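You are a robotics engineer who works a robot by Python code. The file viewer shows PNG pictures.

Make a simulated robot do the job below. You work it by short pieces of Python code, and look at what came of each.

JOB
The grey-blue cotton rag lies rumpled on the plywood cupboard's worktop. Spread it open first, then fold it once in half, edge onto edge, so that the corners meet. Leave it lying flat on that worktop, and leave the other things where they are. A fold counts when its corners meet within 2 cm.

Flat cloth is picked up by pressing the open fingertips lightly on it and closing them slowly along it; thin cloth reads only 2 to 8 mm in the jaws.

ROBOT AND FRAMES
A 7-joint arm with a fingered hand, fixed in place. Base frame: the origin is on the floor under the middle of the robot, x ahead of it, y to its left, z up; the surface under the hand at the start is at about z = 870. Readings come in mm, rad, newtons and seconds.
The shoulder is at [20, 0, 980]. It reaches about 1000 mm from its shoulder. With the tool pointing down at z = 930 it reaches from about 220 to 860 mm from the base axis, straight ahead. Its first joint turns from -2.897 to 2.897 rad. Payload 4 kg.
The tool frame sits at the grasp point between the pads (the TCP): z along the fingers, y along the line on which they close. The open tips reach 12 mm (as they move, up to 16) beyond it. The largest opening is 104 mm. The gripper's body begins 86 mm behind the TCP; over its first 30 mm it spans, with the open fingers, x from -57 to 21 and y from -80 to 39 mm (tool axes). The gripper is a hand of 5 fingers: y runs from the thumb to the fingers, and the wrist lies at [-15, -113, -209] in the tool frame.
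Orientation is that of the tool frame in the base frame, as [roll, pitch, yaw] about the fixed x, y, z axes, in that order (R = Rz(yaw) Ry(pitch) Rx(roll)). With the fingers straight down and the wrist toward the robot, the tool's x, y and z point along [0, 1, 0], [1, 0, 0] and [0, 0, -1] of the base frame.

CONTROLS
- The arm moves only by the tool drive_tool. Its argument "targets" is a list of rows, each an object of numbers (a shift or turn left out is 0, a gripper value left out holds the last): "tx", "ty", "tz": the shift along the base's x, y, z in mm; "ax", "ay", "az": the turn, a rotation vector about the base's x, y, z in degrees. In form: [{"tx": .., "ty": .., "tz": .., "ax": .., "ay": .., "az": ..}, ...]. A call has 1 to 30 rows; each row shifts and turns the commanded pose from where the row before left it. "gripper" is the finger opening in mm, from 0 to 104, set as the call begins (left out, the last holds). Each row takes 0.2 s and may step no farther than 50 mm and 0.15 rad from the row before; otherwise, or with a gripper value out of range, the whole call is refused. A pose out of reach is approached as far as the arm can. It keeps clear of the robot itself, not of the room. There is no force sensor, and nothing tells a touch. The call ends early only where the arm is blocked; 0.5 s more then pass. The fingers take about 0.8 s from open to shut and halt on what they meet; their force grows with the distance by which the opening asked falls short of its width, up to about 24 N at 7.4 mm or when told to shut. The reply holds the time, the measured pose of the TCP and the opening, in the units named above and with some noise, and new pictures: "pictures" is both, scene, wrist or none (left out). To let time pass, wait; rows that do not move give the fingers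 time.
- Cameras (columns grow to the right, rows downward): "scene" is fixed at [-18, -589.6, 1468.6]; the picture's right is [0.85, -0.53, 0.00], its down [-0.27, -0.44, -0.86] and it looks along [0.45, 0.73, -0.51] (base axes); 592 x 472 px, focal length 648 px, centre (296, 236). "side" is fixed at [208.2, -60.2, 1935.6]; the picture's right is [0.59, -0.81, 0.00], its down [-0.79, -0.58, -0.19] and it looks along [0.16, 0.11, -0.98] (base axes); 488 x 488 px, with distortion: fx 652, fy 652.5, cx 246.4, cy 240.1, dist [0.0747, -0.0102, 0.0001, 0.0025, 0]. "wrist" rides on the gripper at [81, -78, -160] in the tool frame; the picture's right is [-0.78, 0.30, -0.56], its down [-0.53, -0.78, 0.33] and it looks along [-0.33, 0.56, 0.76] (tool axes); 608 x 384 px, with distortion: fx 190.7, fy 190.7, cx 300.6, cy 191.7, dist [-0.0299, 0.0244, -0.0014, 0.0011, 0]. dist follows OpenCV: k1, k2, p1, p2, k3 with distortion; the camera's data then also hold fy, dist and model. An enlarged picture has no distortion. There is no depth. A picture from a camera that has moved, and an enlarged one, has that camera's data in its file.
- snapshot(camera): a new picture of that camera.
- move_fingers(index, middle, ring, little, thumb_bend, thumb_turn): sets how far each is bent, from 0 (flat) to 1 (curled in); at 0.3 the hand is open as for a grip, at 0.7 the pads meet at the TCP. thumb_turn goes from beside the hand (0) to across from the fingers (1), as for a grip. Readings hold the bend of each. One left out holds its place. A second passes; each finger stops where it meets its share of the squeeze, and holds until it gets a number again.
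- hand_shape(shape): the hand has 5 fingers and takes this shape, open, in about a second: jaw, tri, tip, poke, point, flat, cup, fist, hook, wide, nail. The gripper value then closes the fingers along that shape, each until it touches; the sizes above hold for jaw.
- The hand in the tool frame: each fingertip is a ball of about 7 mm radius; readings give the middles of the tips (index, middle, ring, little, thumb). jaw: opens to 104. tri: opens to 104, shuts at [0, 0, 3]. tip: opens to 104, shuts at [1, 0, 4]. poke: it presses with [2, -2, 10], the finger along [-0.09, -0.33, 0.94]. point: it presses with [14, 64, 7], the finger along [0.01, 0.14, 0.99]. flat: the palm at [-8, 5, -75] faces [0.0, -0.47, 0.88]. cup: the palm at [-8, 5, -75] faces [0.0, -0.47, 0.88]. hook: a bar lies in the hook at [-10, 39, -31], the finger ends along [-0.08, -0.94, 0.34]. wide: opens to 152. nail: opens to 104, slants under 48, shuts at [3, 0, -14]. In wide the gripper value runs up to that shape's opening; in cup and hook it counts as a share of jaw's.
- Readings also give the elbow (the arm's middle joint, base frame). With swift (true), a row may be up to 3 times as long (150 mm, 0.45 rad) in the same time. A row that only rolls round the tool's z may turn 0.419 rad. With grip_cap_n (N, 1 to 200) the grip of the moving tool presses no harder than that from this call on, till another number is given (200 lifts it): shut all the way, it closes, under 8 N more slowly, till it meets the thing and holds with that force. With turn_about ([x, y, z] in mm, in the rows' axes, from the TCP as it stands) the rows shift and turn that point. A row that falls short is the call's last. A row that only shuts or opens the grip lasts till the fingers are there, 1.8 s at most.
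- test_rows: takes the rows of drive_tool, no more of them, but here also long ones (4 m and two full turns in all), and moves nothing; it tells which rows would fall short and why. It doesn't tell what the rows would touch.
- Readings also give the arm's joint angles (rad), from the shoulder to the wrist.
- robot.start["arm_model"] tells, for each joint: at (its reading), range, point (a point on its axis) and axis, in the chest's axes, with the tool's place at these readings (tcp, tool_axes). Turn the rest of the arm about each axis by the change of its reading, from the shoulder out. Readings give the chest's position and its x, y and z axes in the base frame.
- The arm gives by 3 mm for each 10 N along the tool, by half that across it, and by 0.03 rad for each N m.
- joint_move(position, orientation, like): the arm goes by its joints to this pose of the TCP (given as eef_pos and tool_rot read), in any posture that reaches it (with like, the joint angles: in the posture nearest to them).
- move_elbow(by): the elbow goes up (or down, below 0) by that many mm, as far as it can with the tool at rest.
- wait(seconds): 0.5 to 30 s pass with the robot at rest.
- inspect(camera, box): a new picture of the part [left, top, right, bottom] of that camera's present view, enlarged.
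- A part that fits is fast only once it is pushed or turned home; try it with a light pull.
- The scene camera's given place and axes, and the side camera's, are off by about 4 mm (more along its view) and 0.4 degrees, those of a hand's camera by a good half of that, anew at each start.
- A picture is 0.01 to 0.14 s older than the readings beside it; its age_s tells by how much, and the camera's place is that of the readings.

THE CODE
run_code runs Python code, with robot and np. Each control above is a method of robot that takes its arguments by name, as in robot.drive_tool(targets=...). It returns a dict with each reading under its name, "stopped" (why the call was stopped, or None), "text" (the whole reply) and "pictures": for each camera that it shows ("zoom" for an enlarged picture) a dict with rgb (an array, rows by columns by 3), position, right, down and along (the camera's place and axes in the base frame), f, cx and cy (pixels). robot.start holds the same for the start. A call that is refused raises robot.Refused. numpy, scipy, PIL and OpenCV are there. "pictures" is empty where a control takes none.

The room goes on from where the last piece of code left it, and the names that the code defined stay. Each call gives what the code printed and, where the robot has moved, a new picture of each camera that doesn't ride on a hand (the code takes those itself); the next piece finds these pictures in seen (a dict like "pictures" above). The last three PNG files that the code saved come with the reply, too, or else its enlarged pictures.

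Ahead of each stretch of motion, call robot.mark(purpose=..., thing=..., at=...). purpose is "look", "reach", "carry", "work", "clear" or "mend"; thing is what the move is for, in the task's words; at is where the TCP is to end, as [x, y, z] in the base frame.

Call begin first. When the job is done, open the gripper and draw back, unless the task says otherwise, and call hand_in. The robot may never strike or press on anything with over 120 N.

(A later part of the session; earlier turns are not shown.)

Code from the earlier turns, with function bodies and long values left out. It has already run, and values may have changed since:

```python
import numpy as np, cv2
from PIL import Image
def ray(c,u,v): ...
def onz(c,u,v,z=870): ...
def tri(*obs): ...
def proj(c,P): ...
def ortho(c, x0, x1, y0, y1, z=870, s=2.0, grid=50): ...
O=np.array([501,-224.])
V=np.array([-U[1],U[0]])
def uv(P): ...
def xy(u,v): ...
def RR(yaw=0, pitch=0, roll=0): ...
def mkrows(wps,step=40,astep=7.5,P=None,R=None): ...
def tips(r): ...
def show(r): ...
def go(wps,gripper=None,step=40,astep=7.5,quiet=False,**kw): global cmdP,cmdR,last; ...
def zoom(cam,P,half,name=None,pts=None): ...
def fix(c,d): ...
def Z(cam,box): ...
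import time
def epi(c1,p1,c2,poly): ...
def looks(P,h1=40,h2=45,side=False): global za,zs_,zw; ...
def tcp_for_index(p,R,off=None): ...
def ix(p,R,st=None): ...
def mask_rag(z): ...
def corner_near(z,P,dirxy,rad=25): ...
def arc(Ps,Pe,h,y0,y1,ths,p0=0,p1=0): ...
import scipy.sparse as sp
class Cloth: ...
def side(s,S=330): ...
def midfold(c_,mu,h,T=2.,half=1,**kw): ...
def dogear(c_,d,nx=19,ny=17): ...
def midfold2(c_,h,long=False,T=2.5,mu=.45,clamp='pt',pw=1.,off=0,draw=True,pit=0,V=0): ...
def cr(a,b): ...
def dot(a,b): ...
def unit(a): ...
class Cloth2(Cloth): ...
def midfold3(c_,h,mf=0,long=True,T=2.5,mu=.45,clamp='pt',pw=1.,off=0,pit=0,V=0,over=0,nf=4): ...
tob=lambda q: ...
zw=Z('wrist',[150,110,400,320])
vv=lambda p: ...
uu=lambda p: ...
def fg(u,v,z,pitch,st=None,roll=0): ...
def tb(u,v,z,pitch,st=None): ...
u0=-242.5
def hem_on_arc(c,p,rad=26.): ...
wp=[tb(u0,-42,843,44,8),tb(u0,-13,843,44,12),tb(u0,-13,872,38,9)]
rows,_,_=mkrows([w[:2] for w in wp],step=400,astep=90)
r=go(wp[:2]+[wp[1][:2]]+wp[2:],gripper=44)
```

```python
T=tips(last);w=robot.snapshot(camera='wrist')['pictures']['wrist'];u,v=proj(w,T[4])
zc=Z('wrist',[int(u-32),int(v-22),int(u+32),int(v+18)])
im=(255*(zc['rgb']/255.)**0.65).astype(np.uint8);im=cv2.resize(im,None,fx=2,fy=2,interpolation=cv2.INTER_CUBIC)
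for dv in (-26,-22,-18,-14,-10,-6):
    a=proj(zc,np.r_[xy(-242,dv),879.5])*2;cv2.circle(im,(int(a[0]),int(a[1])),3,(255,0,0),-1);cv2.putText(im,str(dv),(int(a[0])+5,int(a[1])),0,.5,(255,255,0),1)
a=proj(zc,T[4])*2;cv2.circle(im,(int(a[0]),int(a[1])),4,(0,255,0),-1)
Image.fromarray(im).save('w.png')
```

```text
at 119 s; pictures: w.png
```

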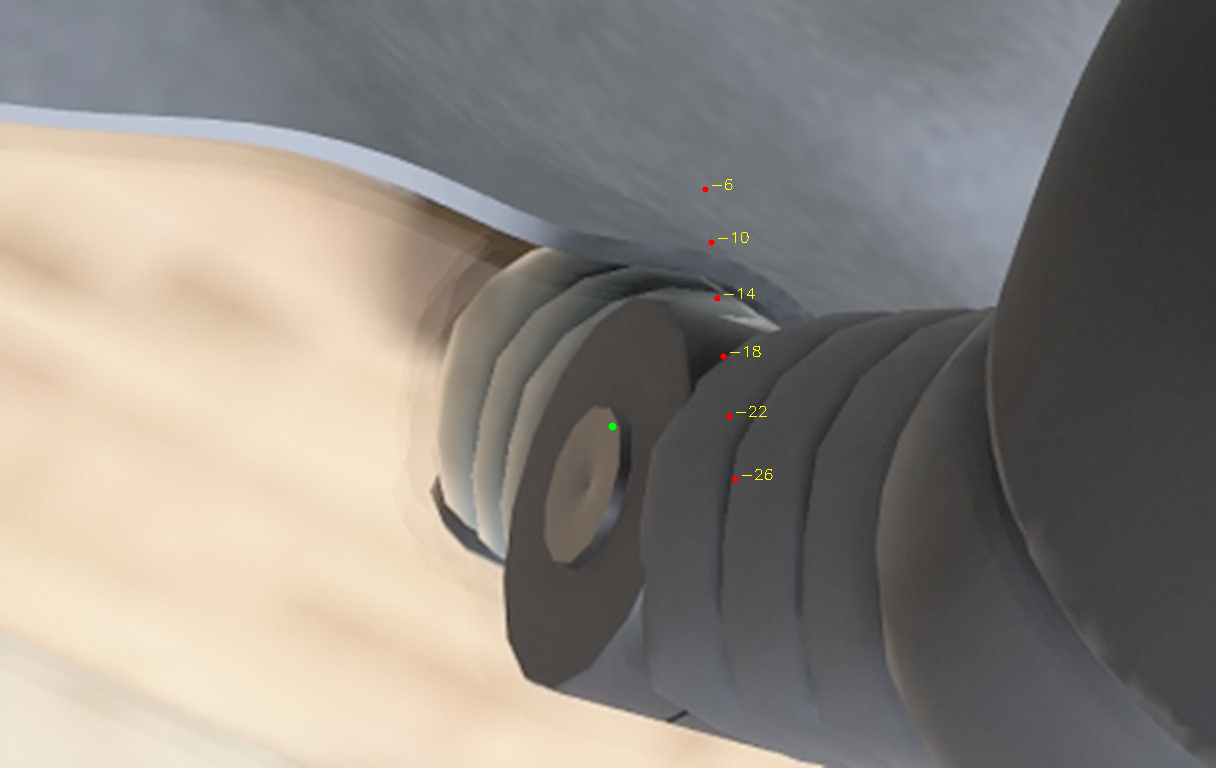

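```python
r=go([tb(u0,-14,883,35,7),tb(u0,-7,885,32,7)])
print([(uu(t),vv(t),t[2].round(1)) for t in tips(r)])
T=tips(last);w=robot.snapshot(camera='wrist')['pictures']['wrist'];u,v=proj(w,T[4])
zc=Z('wrist',[int(u-60),int(v-48),int(u+60),int(v+28)])
Image.fromarray(cv2.resize((255*(zc['rgb']/255.)**0.65).astype(np.uint8),None,fx=2,fy=2,interpolation=cv2.INTER_CUBIC)).save('w.png')
```

```text
t 120.1 pos [344.6, -39.0, 903.2] cmd [343.  -39.6 903.5] w 43.7 stopped None
 tips [[360.2, -16.1, 915.7], [372.2, -28.3, 915.3], [383.3, -41.3, 919.2], [387.9, -56.2, 929.7], [327.7, -55.9, 884.4]]
 q [1.365, 0.26, 0.593, 2.41, -1.824, -1.124, 0.571] elbow [39.5, -98.8, 1349.9] bend [0.53, 0.53, 0.53, 0.53, 0.54, 1.0]
[(-247.0, 44.7, np.float64(915.7)), (-229.9, 44.8, np.float64(915.3)), (-212.9, 43.6, np.float64(919.2)), (-199.0, 36.5, np.float64(929.7)), (-241.4, -6.3, np.float64(884.4))]
at 120 s; pictures: scene, side, w.png
```

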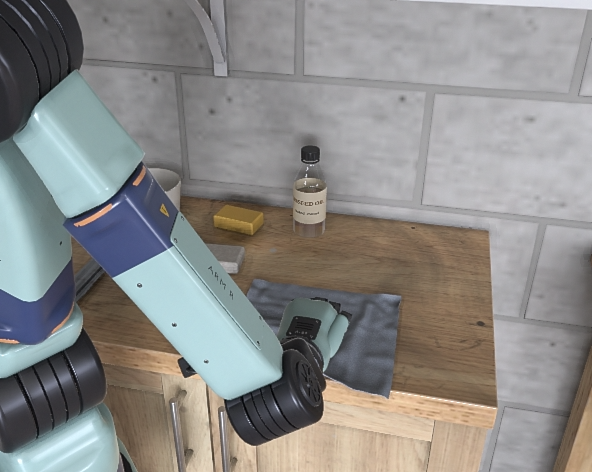

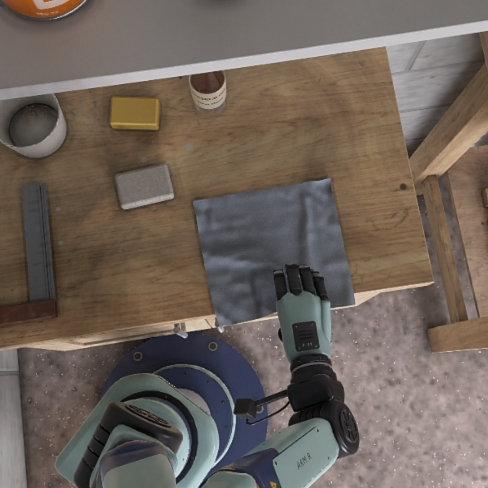

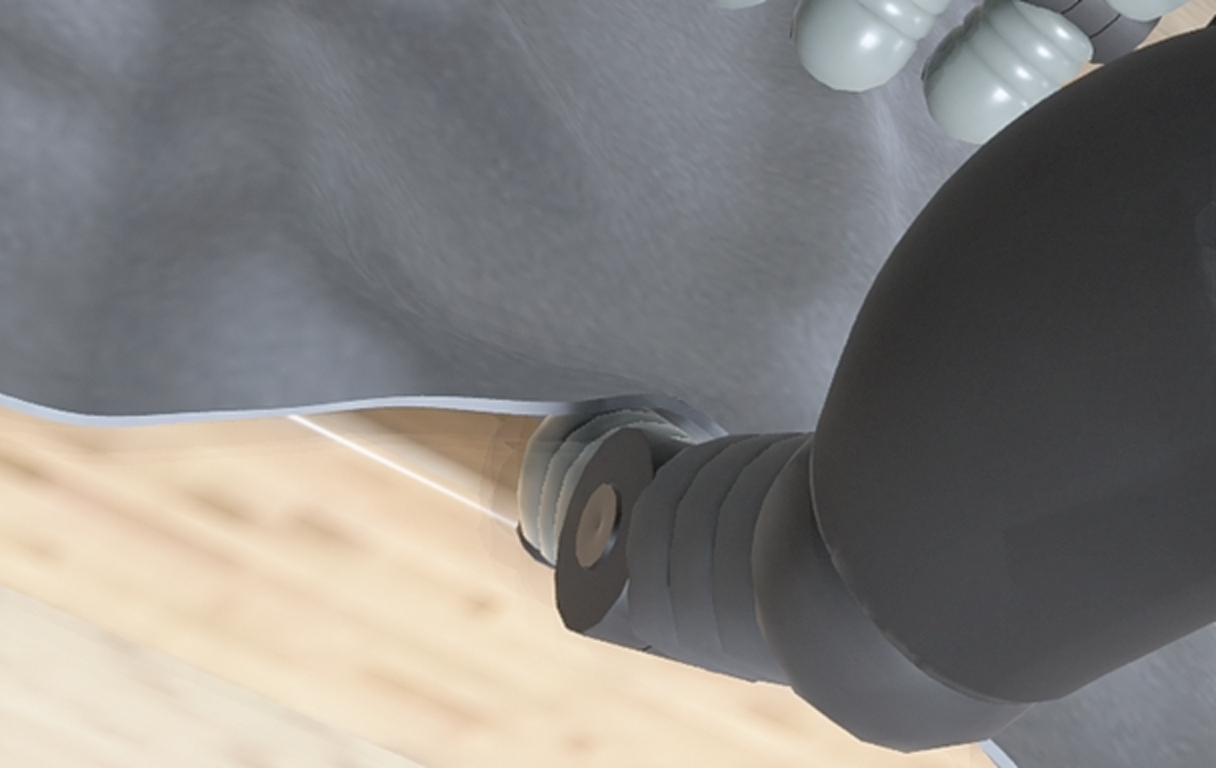

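```python
TO=np.array([0,-10,3.5])
r=go([tb(u0,-5,885,32,7),tb(u0,-5,885,32),tb(u0,-5,885,32)],gripper=0,grip_cap_n=6)
print(r['fingertips'],[(uu(t),vv(t),t[2].round(1)) for t in tips(r)])
T=tips(last);w=robot.snapshot(camera='wrist')['pictures']['wrist'];u,v=proj(w,T[4])
zc=Z('wrist',[int(u-50),int(v-38),int(u+50),int(v+25)])
Image.fromarray(cv2.resize((255*(zc['rgb']/255.)**0.6).astype(np.uint8),None,fx=2,fy=2,interpolation=cv2.INTER_CUBIC)).save('w.png')
```

```text
t 121.6 pos [334.4, -49.6, 891.2] cmd [332.6 -49.5 893.3] w 6.0 stopped None
 tips [[339.6, -37.1, 894.3], [347.5, -51.9, 891.6], [357.4, -66.3, 893.5], [363.8, -80.1, 905.6], [328.9, -55.6, 882.0]]
 q [1.386, 0.302, 0.56, 2.414, -1.864, -1.131, 0.529] elbow [40.3, -110.7, 1342.6] bend [0.67, 0.7, 0.71, 0.7, 0.67, 1.0]
[[5.4, 12.2, 4.0], [-10.7, 6.8, 3.9], [-28.0, 5.3, 0.8], [-42.4, 7.6, -12.0], [-0.5, -11.8, 3.4]] [(-246.5, 15.3, np.float64(894.3)), (-230.4, 10.6, np.float64(891.6)), (-213.1, 7.6, np.float64(893.5)), (-198.8, 2.6, np.float64(905.6)), (-240.7, -5.3, np.float64(882.0))]
at 122 s; pictures: scene, side, w.png
```

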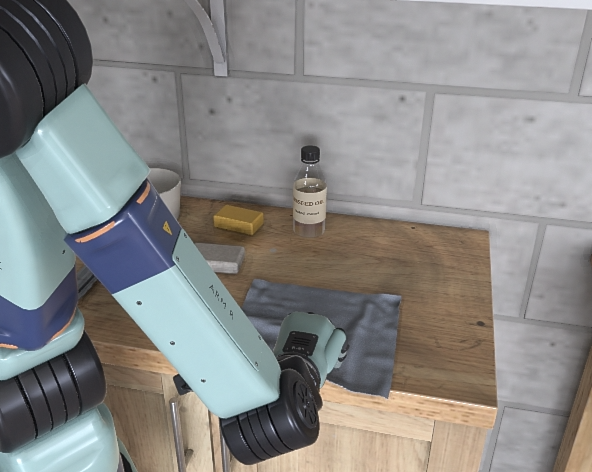

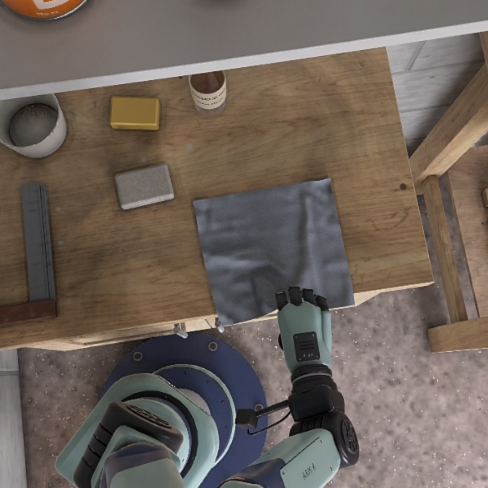

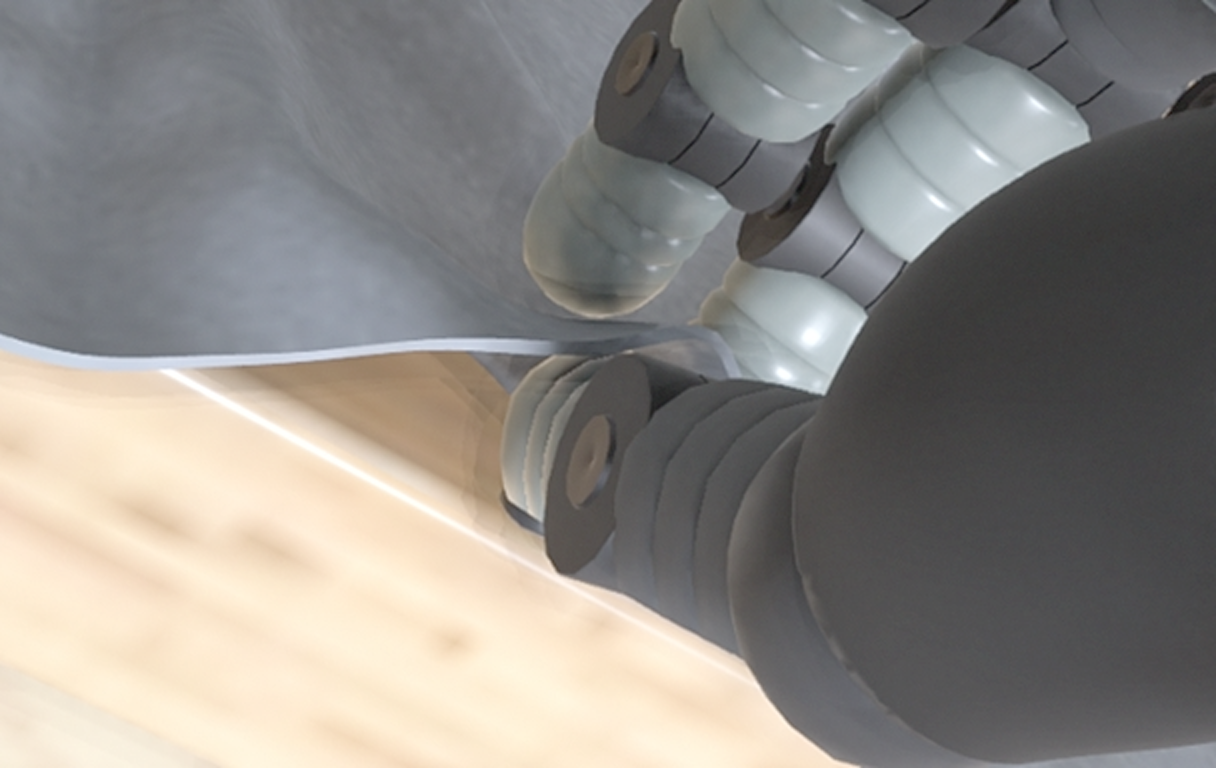

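```python
r=robot.wait(seconds=0.5);last=r;show(r);print(r['fingertips'])
T=tips(last);w=robot.snapshot(camera='wrist')['pictures']['wrist'];u,v=proj(w,T[4])
zc=Z('wrist',[int(u-50),int(v-38),int(u+50),int(v+25)])
Image.fromarray(cv2.resize((255*(zc['rgb']/255.)**0.6).astype(np.uint8),None,fx=2,fy=2,interpolation=cv2.INTER_CUBIC)).save('w.png')
zs_=Z('side',[180,165,370,355]);Image.fromarray(zs_['rgb']).save('zb.png')
Dp=onz(zs_,*corner_near(zs_,np.r_[xy(-356,198),874],(0,1),35),874);Ap=onz(zs_,*corner_near(zs_,np.r_[xy(-123,195),876],(1,0),35),876)
print('D',uu(Dp),vv(Dp),'A',uu(Ap),vv(Ap))
```

```text
t 126.6 pos [334.4, -49.6, 891.2] cmd [332.6 -49.5 893.3] w 0.1 stopped None
 tips [[333.4, -42.7, 889.4], [343.8, -55.0, 887.0], [353.7, -70.0, 892.0], [360.6, -83.8, 902.6], [329.5, -53.5, 883.6]]
 q [1.386, 0.302, 0.56, 2.414, -1.864, -1.131, 0.529] elbow [40.3, -110.7, 1342.6] bend [0.69, 0.71, 0.72, 0.72, 0.7, 1.0]
[[5.7, 2.5, 3.7], [-10.4, 0.3, 5.2], [-28.1, 0.1, -0.7], [-42.9, 1.9, -12.1], [0.6, -9.3, 3.1]]
D -366.2 193.5 A -132.6 199.8
at 128 s; pictures: scene, side, w.png, zb.png
```

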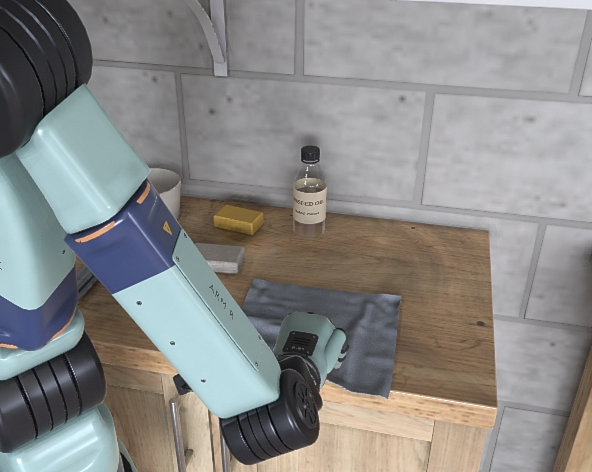

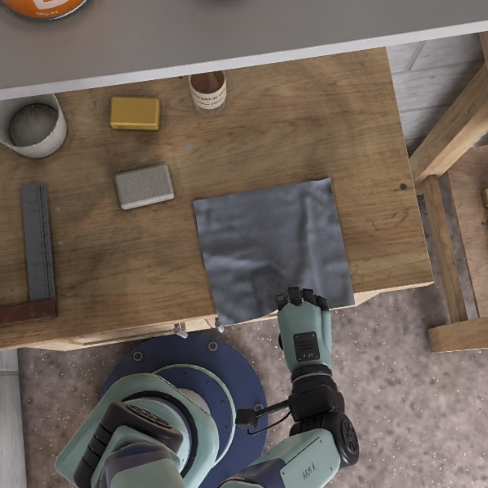

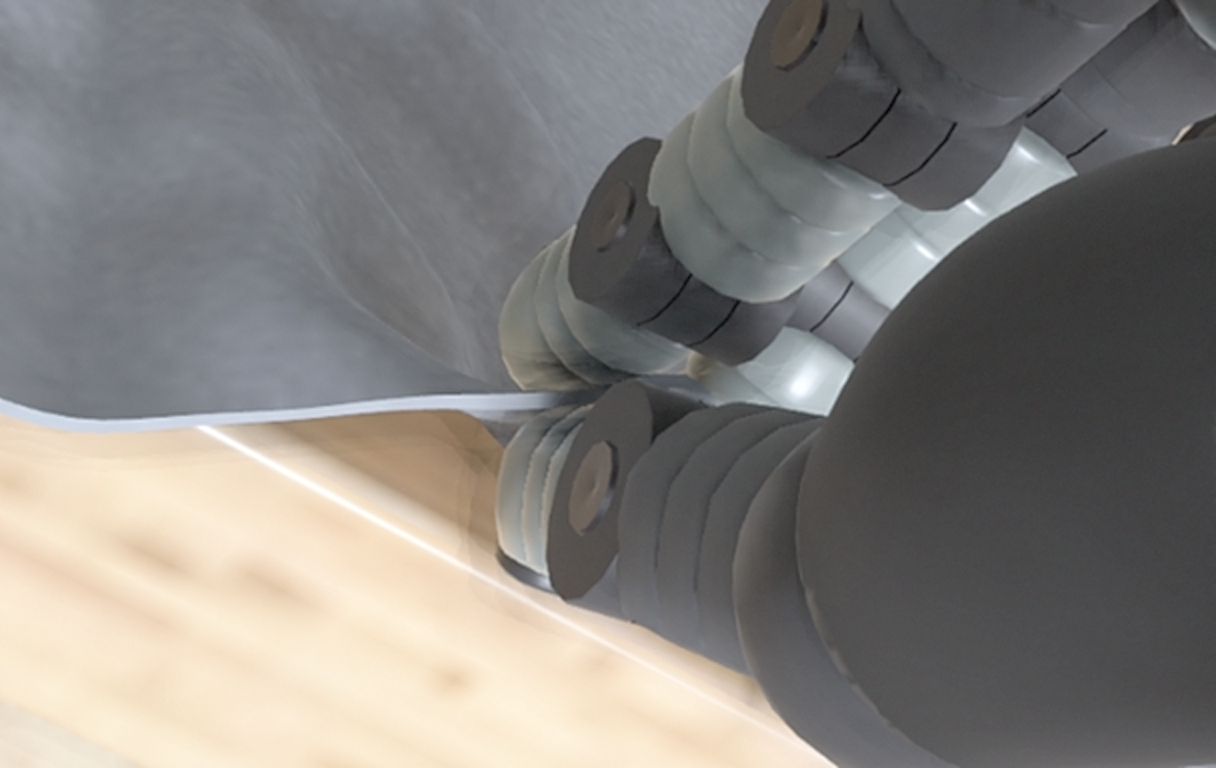

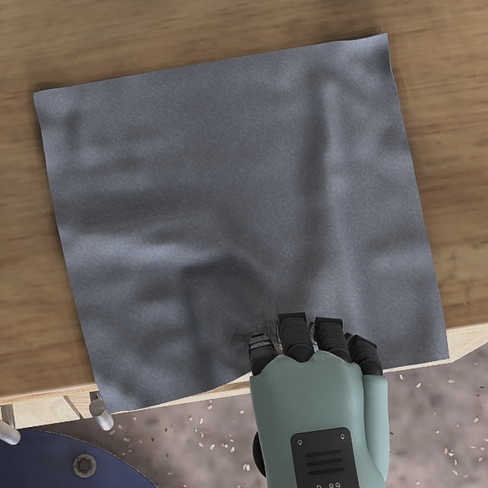

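```python
PO=np.array([0,-4,3.5])
def pc(u,v,z,pitch,st=None,yaw=45.0):
    R=RR(yaw,pitch);p=np.r_[xy(u,v),z]-R@PO
    return (p,R,st) if st else (p,R)
wp=[pc(-241.5,4,900,27,14),pc(-242,16,909,20,15),pc(-242.5,31,913,13,16),pc(-243,47,916,6,16),pc(-243.5,63,917,-1,16),pc(-244,79,917,-8,16),pc(-244.5,95,917,-14,16),pc(-245,125,914,-20,15)]
wp2=[pc(-246,160,904,-24,15),pc(-247,186,888,-25,15)]
rows,_,_=mkrows([w[:2] for w in wp+wp2],step=400,astep=90)
print(robot.test_rows(targets=rows)['text'])
robot.mark(purpose='work',thing='rag',at=[float(v) for v in wp2[-1][0]])
r=go(wp)
za=Z('scene',[205,240,425,400]);zs_=Z('side',[180,150,370,340]);zw=Z('wrist',[130,100,420,330])
Image.fromarray(za['rgb']).save('za.png');Image.fromarray(zs_['rgb']).save('zb.png');Image.fromarray((255*(zw['rgb']/255.)**0.7).astype(np.uint8)).resize((1216,768),Image.BICUBIC).save('w.png')
```

```text
every row is in reach
fingertips at the last pose, as now bent (base frame): [[463.0, 91.0, 884.0], [473.0, 77.0, 884.0], [486.0, 66.0, 889.0], [502.0, 60.0, 899.0], [459.0, 79.0, 889.0]]
t 135.6 pos [422.8, 41.8, 914.7] cmd [422.5  42.1 915.9] w 0.1 stopped None
 tips [[420.0, 48.2, 910.3], [429.1, 33.4, 909.7], [442.9, 22.2, 915.3], [457.3, 15.7, 925.4], [415.5, 35.3, 914.9]]
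 q [-0.003, 0.182, 0.012, 1.953, -2.857, -0.812, 2.194] elbow [92.4, -0.8, 1353.9] bend [0.68, 0.71, 0.72, 0.72, 0.7, 1.0]
at 136 s; pictures: scene, side, za.png, zb.png, w.png
```

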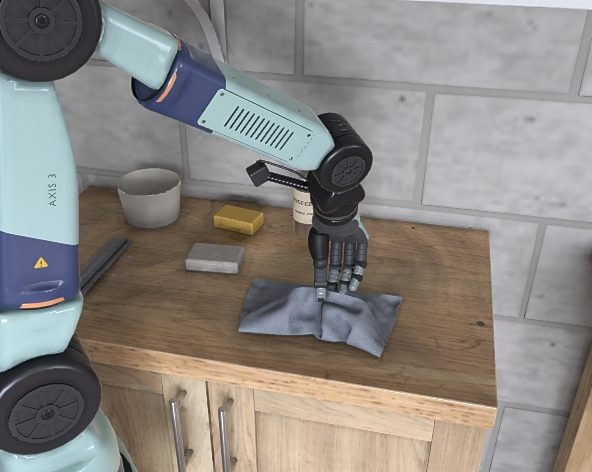

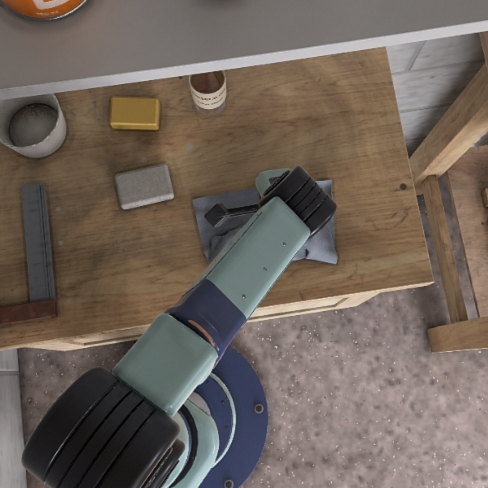

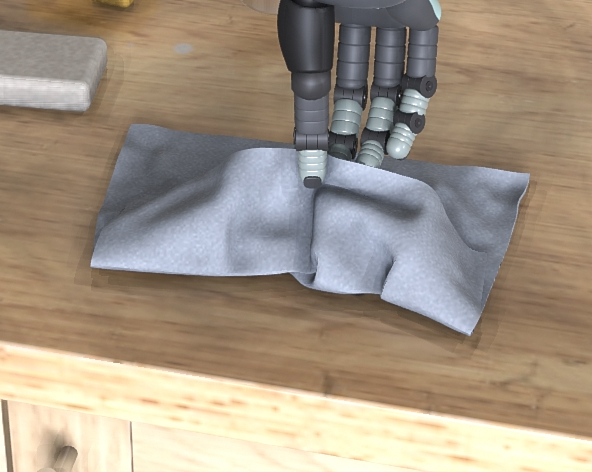

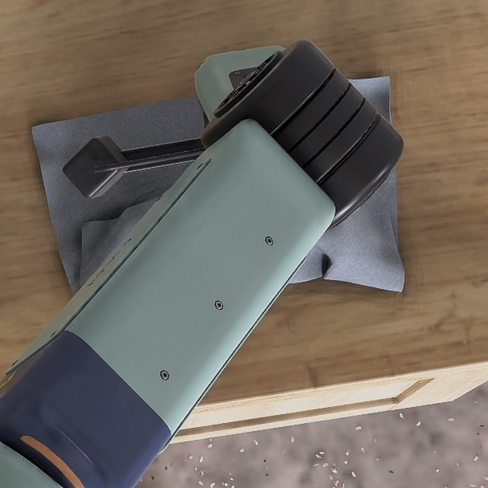

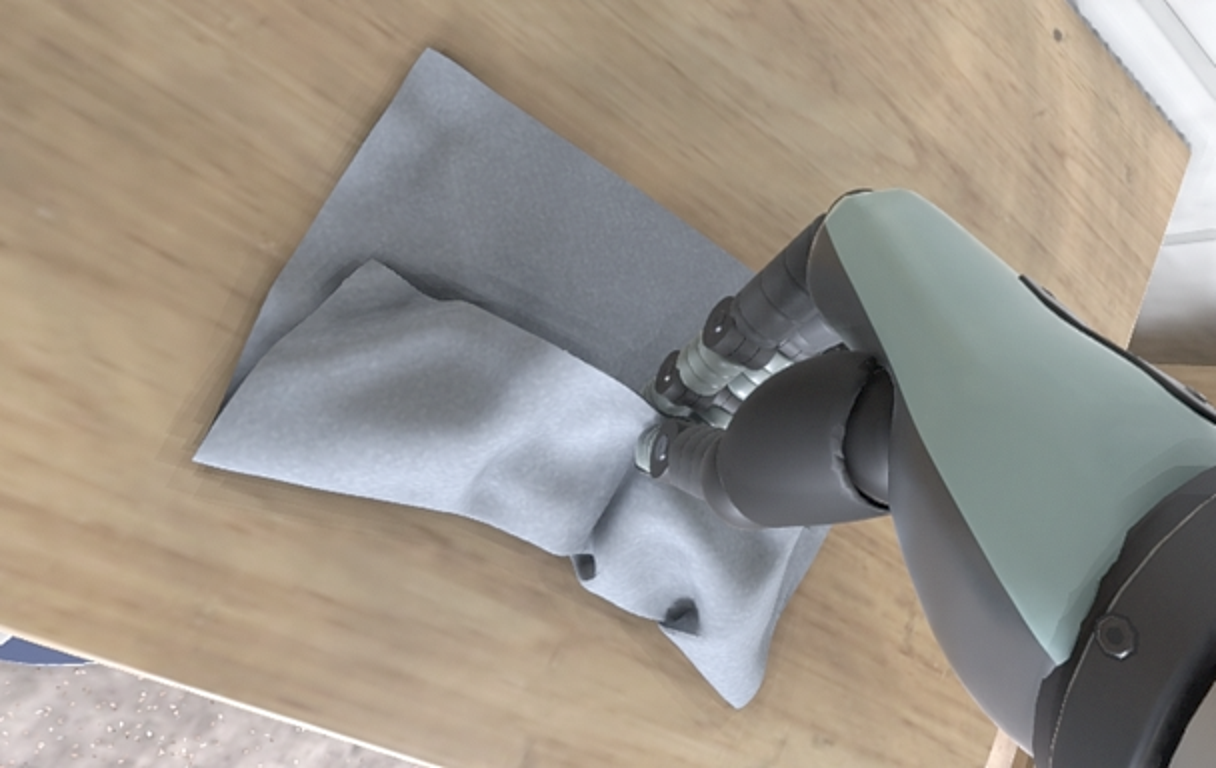

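```python
rows,_,_=mkrows([w[:2] for w in wp2],step=400,astep=90)
print(robot.test_rows(targets=rows)['text'])
def uvz(X): X=X[0] if isinstance(X,tuple) else X; return (uu(X),vv(X),round(float(X[2]),1))
print('D',uvz(tri((za,132,124),(zw,214,23),(zs_,32,127))),'A',uvz(tri((za,529,174),(zs_,389,76))))
print('C',uvz(tri((zw,186,130),(zs_,131,206))),uvz(onz(zw,186,130,874)),'foldL',uvz(tri((za,91,266),(zw,96,230))),'foldR',uvz(tri((za,472,334),(zw,370,354),(zs_,404,291))))
z1=Z('scene',[335,280,415,365]);z2=Z('side',[295,205,355,275]);z3=Z('wrist',[310,225,410,320])
Image.fromarray(z1['rgb']).save('za.png');Image.fromarray(z2['rgb']).save('zb.png');Image.fromarray((255*(z3['rgb']/255.)**0.7).astype(np.uint8)).save('w.png')
```

```text
every row is in reach
fingertips at the last pose, as now bent (base frame): [[463.0, 92.0, 883.0], [473.0, 77.0, 884.0], [486.0, 66.0, 889.0], [501.0, 61.0, 899.0], [459.0, 79.0, 889.0]]
D (-368.1, 196.6, 875.0) A (-132.5, 196.9, 879.5)
C (-320.6, 110.7, 1023.4) (-342.8, 127.9, 874.0) foldL (-348.6, 57.5, 880.3) foldR (-146.8, 56.0, 876.7)
at 141 s; pictures: scene, side, za.png, zb.png, w.png
```

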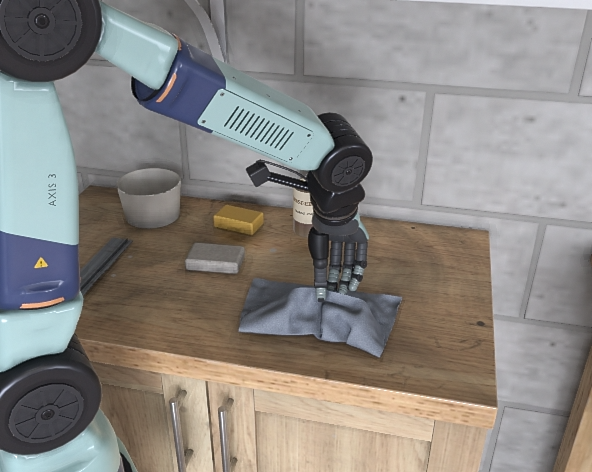

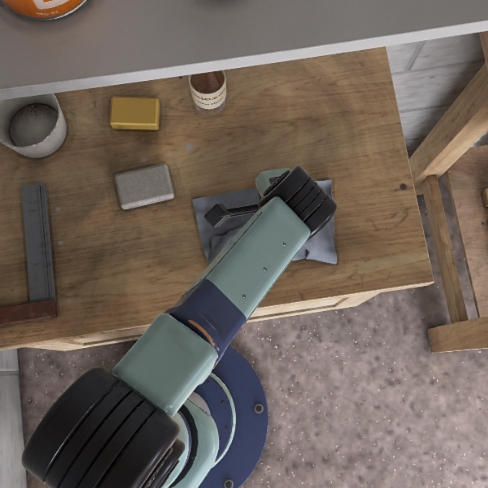

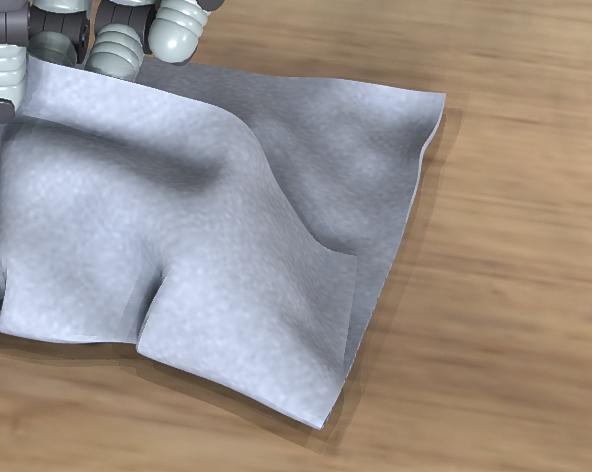

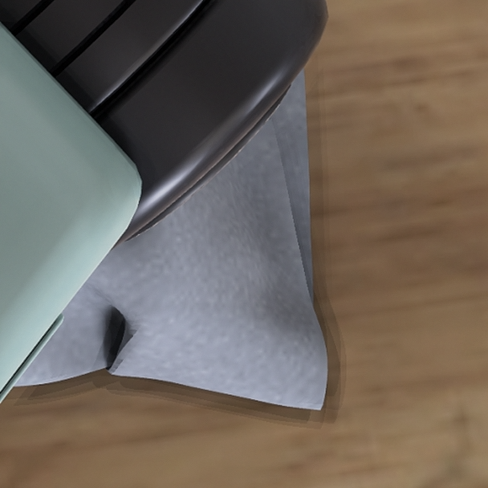

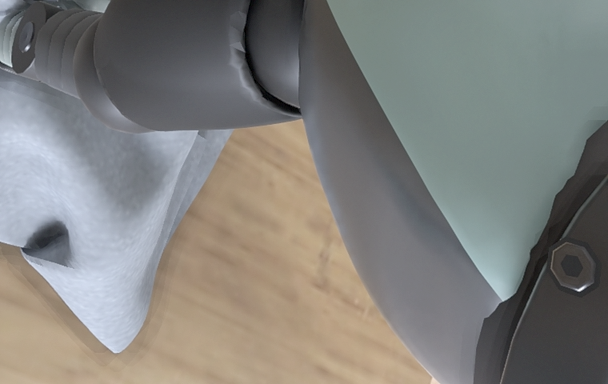

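```python
r=go([pc(-246,140,903,-22,10),pc(-247,158,894,-23,10)])
def views():
    global za,zs_,zw
    za=Z('scene',[225,245,425,385]);zs_=Z('side',[180,150,370,340]);zw=Z('wrist',[130,100,420,340])
    Image.fromarray(za['rgb']).resize((1184,944),Image.BICUBIC).save('za.png');Image.fromarray(zs_['rgb']).save('zb.png');Image.fromarray((255*(zw['rgb']/255.)**0.7).astype(np.uint8)).resize((1216,768),Image.BICUBIC).save('w.png')
views()
```

```text
t 146.3 pos [446.1, 66.8, 895.5] cmd [444.8  66.6 895.7] w 0.1 stopped None
 tips [[443.1, 73.0, 890.9], [452.3, 58.2, 890.6], [466.3, 47.2, 896.1], [481.1, 41.1, 905.9], [438.8, 60.3, 896.2]]
 q [-0.227, 0.29, -0.155, 1.878, -2.859, -0.806, 2.257] elbow [126.4, 25.3, 1345.4] bend [0.68, 0.71, 0.72, 0.72, 0.7, 1.0]
at 147 s; pictures: scene, side, za.png, zb.png, w.png
```

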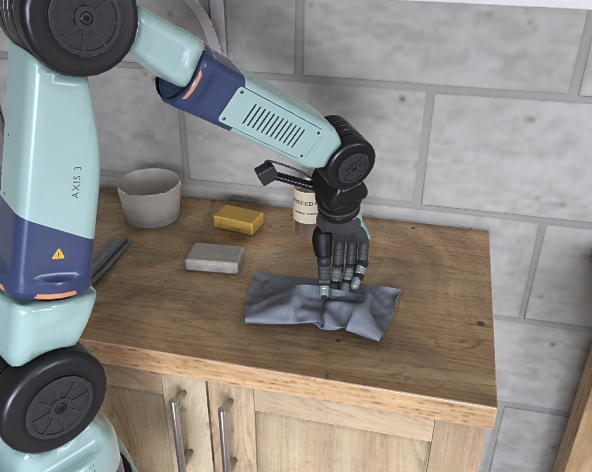

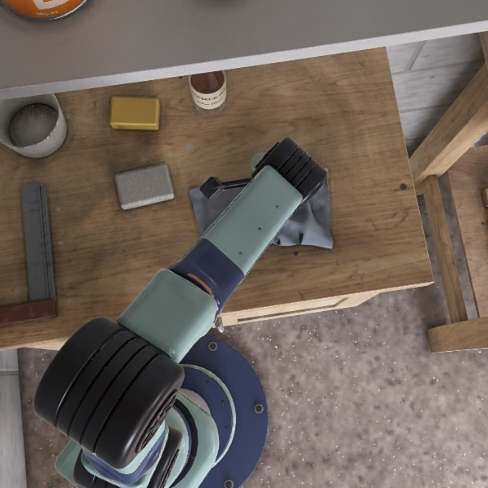

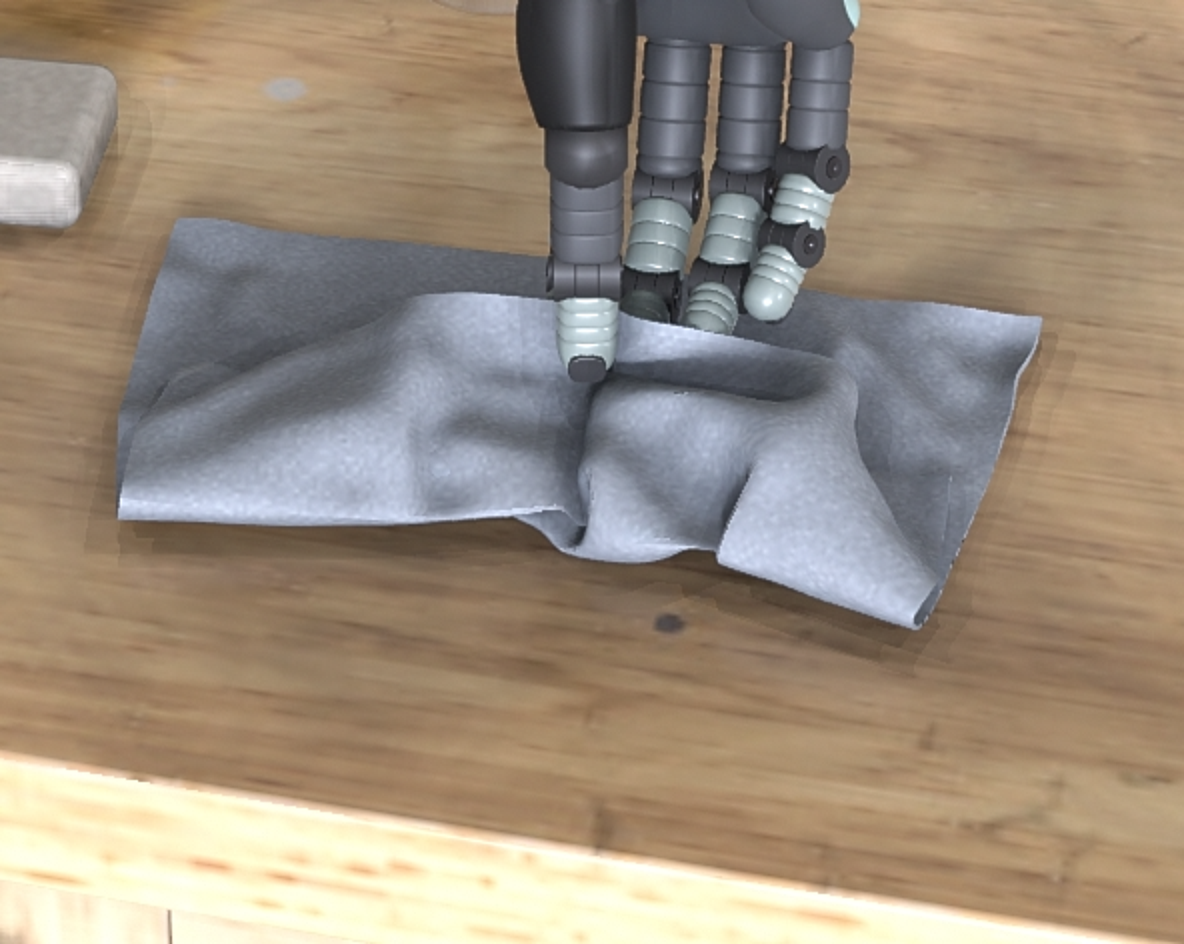

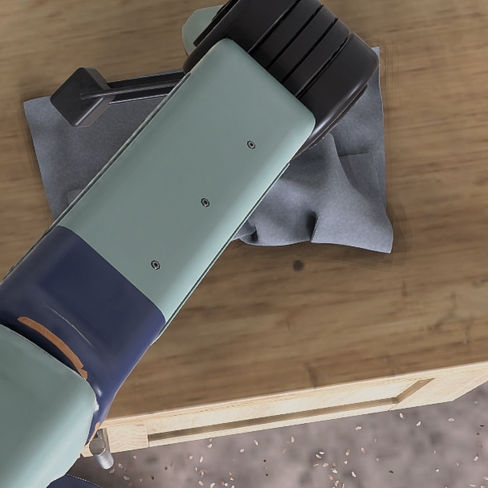

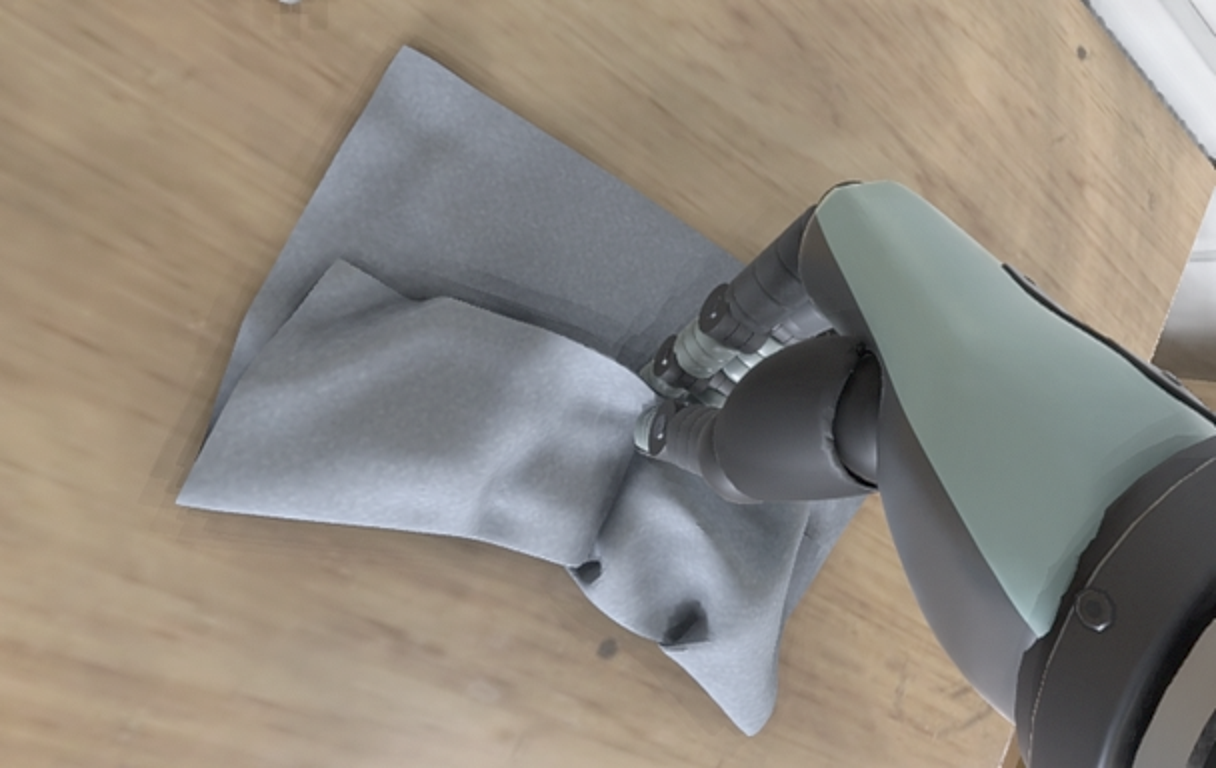

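```python
print('D',uvz(tri((za,176/2,219/2),(zw,202,23),(zs_,22,101))),'A',uvz(tri((za,521,159),(zs_,379,47))))
print('C',uvz(tri((zw,169,130),(za,97,182))),uvz(onz(zw,169,130,875)),'B',uvz(onz(za,475,239,875)),'foldL',uvz(tri((za,59,259),(zw,88,251))),'foldR',uvz(tri((za,459,314),(zw,376,368),(zs_,392,251))))
print('kink1',uvz(tri((za,283,274),(zw,284,283))),'kink2',uvz(tri((za,360,280),(zw,331,322),(zs_,311,241))))
def mk(c_,mf,mu,mucc,seed=0,noise=.15):
    s=Cloth2(c=c_,mf=mf,mu=mu,mucc=mucc,W=.217,H=.235,nx=17,ny=19);rng=np.random.default_rng(seed)
    s.z=np.clip(rng.normal(0,noise,len(s.z))*4*s.kb,-s.mf,s.mf);return s
def follow(s,path,speed=.09,V=.35,j=None):
    # path rows: (dv from hem start, du, height, pitch)
    j=s.ny//2 if j is None else j;idx=np.r_[s.I[1,j-1:j+2],s.I[0,j]];hx=s.W/(s.nx-1);hy=s.H/(s.ny-1)
    for a,b_ in zip(path[:-1],path[1:]):
        a,b_=np.array(a,float),np.array(b_,float)
        def F(t):
            q=a+(b_-a)*t;c=np.array([q[0]/1e3,s.H/2-q[1]/1e3,q[2]/1e3]);p=np.radians(q[3]);k=min(1,(90-q[3])/58)
            up=np.array([-np.sin(p),0,np.cos(p)]);fw=np.array([np.cos(p),0,np.sin(p)]);lat=np.array([0,1,0.])
            c1=c-up*.005
            return idx,np.array([c1-hy*(lat*np.cos(V*k)+fw*np.sin(V*k)),c1,c1+hy*(lat*np.cos(V*k)-fw*np.sin(V*k)),c1+up*hx])
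        s.run(max(np.linalg.norm((b_-a)[:3])/1e3/speed,.1),F)
real=[(8.5,0,0,90),(25,0,16,32),(27,0,30,27),(39,0,39,20),(54,0,43,13),(86,0,47,-1),(118,0,47,-14),(148,0,44,-20)]
real2=[(148,0,44,-20),(163,0,33,-22),(181,0,24,-23)]
t0=time.time();ims=[];keep={}
for par in ((.011,1.8e-4,.3,.7),(.012,3e-4,.35,.8),(.009,1.2e-4,.3,.7),(.014,4e-4,.3,.7)):
    s=mk(*par);row=[]
    follow(s,real[:4]);row.append(s.draw());follow(s,real[3:6]);row.append(s.draw());follow(s,real[5:]);row.append(s.draw());c1=s.corners().tolist();follow(s,real2);row.append(s.draw());keep[par]=s
    print(par,c1,s.corners().tolist());ims.append(np.hstack(row))
Image.fromarray(cv2.resize(np.vstack(ims),None,fx=.8,fy=.8,interpolation=cv2.INTER_AREA)).save('sim.png');print(time.time()-t0)
```

```text
D (-372.0, 213.1, 875.5) A (-135.6, 217.2, 879.9)
C (-349.5, 148.2, 876.4) (-350.7, 147.9, 875.0) B (-151.3, 149.4, 875.0) foldL (-346.1, 76.9, 880.9) foldR (-151.0, 79.9, 883.7)
kink1 (-240.2, 100.8, 873.0) kink2 (-200.7, 94.5, 882.5)
(0.011, 0.00018, 0.3, 0.7) [[170.0, 8.0, 11.0], [223.0, 0.0, 0.0], [222.0, 235.0, 0.0], [171.0, 225.0, 4.0]] [[195.0, 3.0, 2.0], [223.0, 0.0, 0.0], [222.0, 235.0, 0.0], [195.0, 232.0, 2.0]]
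(0.012, 0.0003, 0.35, 0.8) [[166.0, 14.0, 2.0], [223.0, 0.0, -0.0], [223.0, 235.0, 0.0], [166.0, 221.0, 2.0]] [[194.0, 4.0, 2.0], [223.0, 0.0, -0.0], [223.0, 235.0, 0.0], [195.0, 232.0, 2.0]]
(0.009, 0.00012, 0.3, 0.7) [[174.0, 9.0, 9.0], [224.0, 0.0, 0.0], [223.0, 235.0, 0.0], [176.0, 224.0, 6.0]] [[197.0, 3.0, 4.0], [224.0, 0.0, 0.0], [223.0, 235.0, 0.0], [197.0, 232.0, 2.0]]
(0.014, 0.0004, 0.3, 0.7) [[164.0, 11.0, 2.0], [224.0, 0.0, 0.0], [223.0, 235.0, 0.0], [164.0, 223.0, 2.0]] [[194.0, 3.0, 2.0], [224.0, 0.0, 0.0], [224.0, 235.0, 0.0], [194.0, 232.0, 2.0]]
29.498732328414917
at 147 s; pictures: sim.png
```

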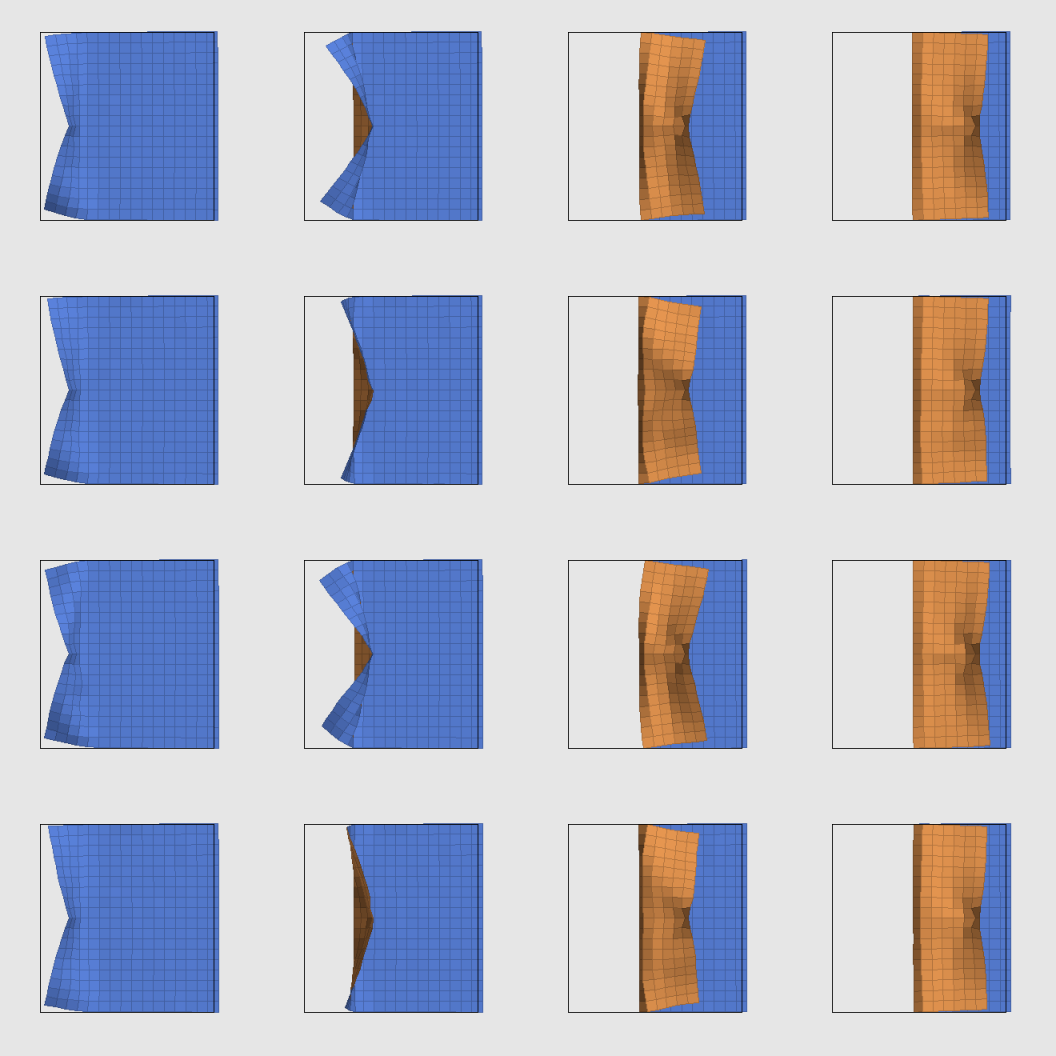

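```python
class Cloth3(Cloth2):
    def __init__(s,k=3000.,ksh=1.,pat='alt',**kw):
        super().__init__(**kw);nx,ny,I=s.nx,s.ny,s.I;n=nx*ny
        a=[I[:-1,:].ravel(),I[:,:-1].ravel()];b=[I[1:,:].ravel(),I[:,1:].ravel()]
        ii,jj=np.meshgrid(np.arange(nx-1),np.arange(ny-1),indexing='ij');m=((ii+jj)%2==0) if pat=='alt' else ii>=0
        a.append(np.where(m,I[:-1,:-1],I[1:,:-1]).ravel());b.append(np.where(m,I[1:,1:],I[:-1,1:]).ravel())
        wt=np.r_[np.ones(len(a[0])+len(a[1])),np.full(len(a[2]),ksh)];a=np.concatenate(a);b=np.concatenate(b);ne=len(a)
        s.k=k*wt*np.minimum(s.m[a],s.m[b]).clip(s.m.max()*.5)/s.m.max()
        s.D=sp.csr_matrix((np.r_[-np.ones(ne),np.ones(ne)],(np.r_[np.arange(ne),np.arange(ne)],np.r_[a,b])),shape=(ne,n));s.Dt=s.D.T.tocsr();s.L=np.linalg.norm(s.D@s.x0,axis=1)
        s.sub=int(np.ceil(s.dt/(.42*np.sqrt(s.m.max()/k))));s.press=None
    def run(s,T,fn=None):
        n=int(T/s.dt);dt=s.dt;mi=1/s.m[:,None];m0=s.m.min();h=dt/s.sub
        for it in range(n):
            if s.cnt%10==0: s.pairs()
            s.cnt+=1
            F=-s.K@(s.x+s.v*2e-3)
            e1,e2=unit(s.E1@s.x),unit(s.E2@s.x);t=unit(s.ET@s.x);n1,n2=unit(cr(t,e1)),unit(cr(t,e2))
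            th=np.arctan2(dot(cr(n1,n2),t),dot(n1,n2));dth=(th-s.th+np.pi)%(2*np.pi)-np.pi;s.th=s.th+dth
            s.z=np.clip(s.z+4*s.kb*dth,-s.mf,s.mf)
            M=(s.kb*(s.th+4*np.sign(s.th)*np.maximum(abs(s.th)-2.6,0)+4e-3*dth/dt)+s.z)/s.h
            F+=s.E1t@(n1*M[:,None])-s.E2t@(n2*M[:,None])
            if s.G is not None:
                gap=dot(s.G@s.x,s.Nn);rv=s.G@s.v;vn=dot(rv,s.Nn);fnn=np.where(gap<.002,np.maximum(0,m0*(1.5e5*np.minimum(.002-gap,.003)-200*vn)),0)
                vt=rv-vn[:,None]*s.Nn;sv=np.sqrt(dot(vt,vt))+1e-9;ft=np.minimum(s.mucc*fnn/sv,.4*m0/dt)
                F+=s.Gt@(s.Nn*fnn[:,None]-vt*ft[:,None])
            a0=F*mi-s.damp*s.v;a0[:,2]-=9.81
            if fn is not None: idx,p=fn((it+1)/n);vp=(p-s.x[idx])/dt
            for q in range(s.sub):
                d=s.D@(s.x+s.v*h*.25);l=np.sqrt(dot(d,d))
                v=s.v+h*(a0-(s.Dt@(d*(s.k*(1-s.L/l))[:,None]))*mi)
                pen=np.maximum(-(s.x[:,2]/h+v[:,2]),0);kk=np.maximum(0,1-s.mu*pen/(np.hypot(v[:,0],v[:,1])+1e-12))
                v[:,0]*=kk;v[:,1]*=kk;v[:,2]+=pen
                if fn is not None: v[idx]=vp
                s.v=v;s.x=s.x+h*v
def mk(c_,mf,mu,mucc,pat='alt',seed=0,noise=.15,k=3000.):
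    s=Cloth3(c=c_,mf=mf,mu=mu,mucc=mucc,W=.217,H=.235,nx=17,ny=19,pat=pat,k=k);rng=np.random.default_rng(seed)
    s.z=np.clip(rng.normal(0,noise,len(s.z))*4*s.kb,-s.mf,s.mf);return s
def follow(s,path,speed=.09,V=.35,j=None):
    j=s.ny//2 if j is None else j;idx=np.r_[s.I[1,j],s.I[0,j]];hx=s.W/(s.nx-1)
    for a,b_ in zip(path[:-1],path[1:]):
        a,b_=np.array(a,float),np.array(b_,float)
        def F(t):
            q=a+(b_-a)*t;c=np.array([q[0]/1e3,s.H/2-q[1]/1e3,q[2]/1e3]);p=np.radians(q[3])
            up=np.array([-np.sin(p),0,np.cos(p)]);c1=c-up*.005
            return idx,np.array([c1,c1+up*hx])
        s.run(max(np.linalg.norm((b_-a)[:3])/1e3/speed,.1),F)
t0=time.time();ims=[];keep={}
for par in ((.011,1.8e-4,.3,.7,'alt'),(.011,1.8e-4,.3,.7,'one'),(.009,1.0e-4,.3,.7,'alt'),(.009,1.0e-4,.3,.7,'one')):
    s=mk(*par);row=[]
    follow(s,real[:4]);row.append(s.draw());follow(s,real[3:6]);row.append(s.draw());follow(s,real[5:]);row.append(s.draw());c1=s.corners().tolist();follow(s,real2);row.append(s.draw());keep[par]=s
    print(par,c1,s.corners().tolist());ims.append(np.hstack(row))
Image.fromarray(cv2.resize(np.vstack(ims),None,fx=.8,fy=.8,interpolation=cv2.INTER_AREA)).save('sim.png');print(time.time()-t0)
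```

```text
(0.011, 0.00018, 0.3, 0.7, 'alt') [[168.0, 18.0, 2.0], [225.0, 0.0, 0.0], [225.0, 235.0, 0.0], [168.0, 217.0, 2.0]] [[193.0, 7.0, 2.0], [225.0, 0.0, 0.0], [225.0, 235.0, 0.0], [193.0, 228.0, 2.0]]
(0.011, 0.00018, 0.3, 0.7, 'one') [[170.0, 18.0, 2.0], [225.0, 0.0, 0.0], [224.0, 235.0, 0.0], [166.0, 216.0, 2.0]] [[196.0, 7.0, 2.0], [225.0, 0.0, 0.0], [224.0, 235.0, 0.0], [193.0, 228.0, 2.0]]
(0.009, 0.0001, 0.3, 0.7, 'alt') [[140.0, 32.0, 4.0], [225.0, -0.0, 0.0], [225.0, 235.0, 0.0], [167.0, 213.0, 2.0]] [[151.0, 47.0, 9.0], [225.0, -0.0, 0.0], [225.0, 235.0, 0.0], [194.0, 225.0, 2.0]]
(0.009, 0.0001, 0.3, 0.7, 'one') [[170.0, 18.0, 2.0], [225.0, -0.0, 0.0], [225.0, 235.0, 0.0], [169.0, 214.0, 2.0]] [[196.0, 7.0, 2.0], [225.0, -0.0, 0.0], [226.0, 235.0, 0.0], [192.0, 226.0, 2.0]]
49.709580421447754
at 147 s; pictures: sim.png
```

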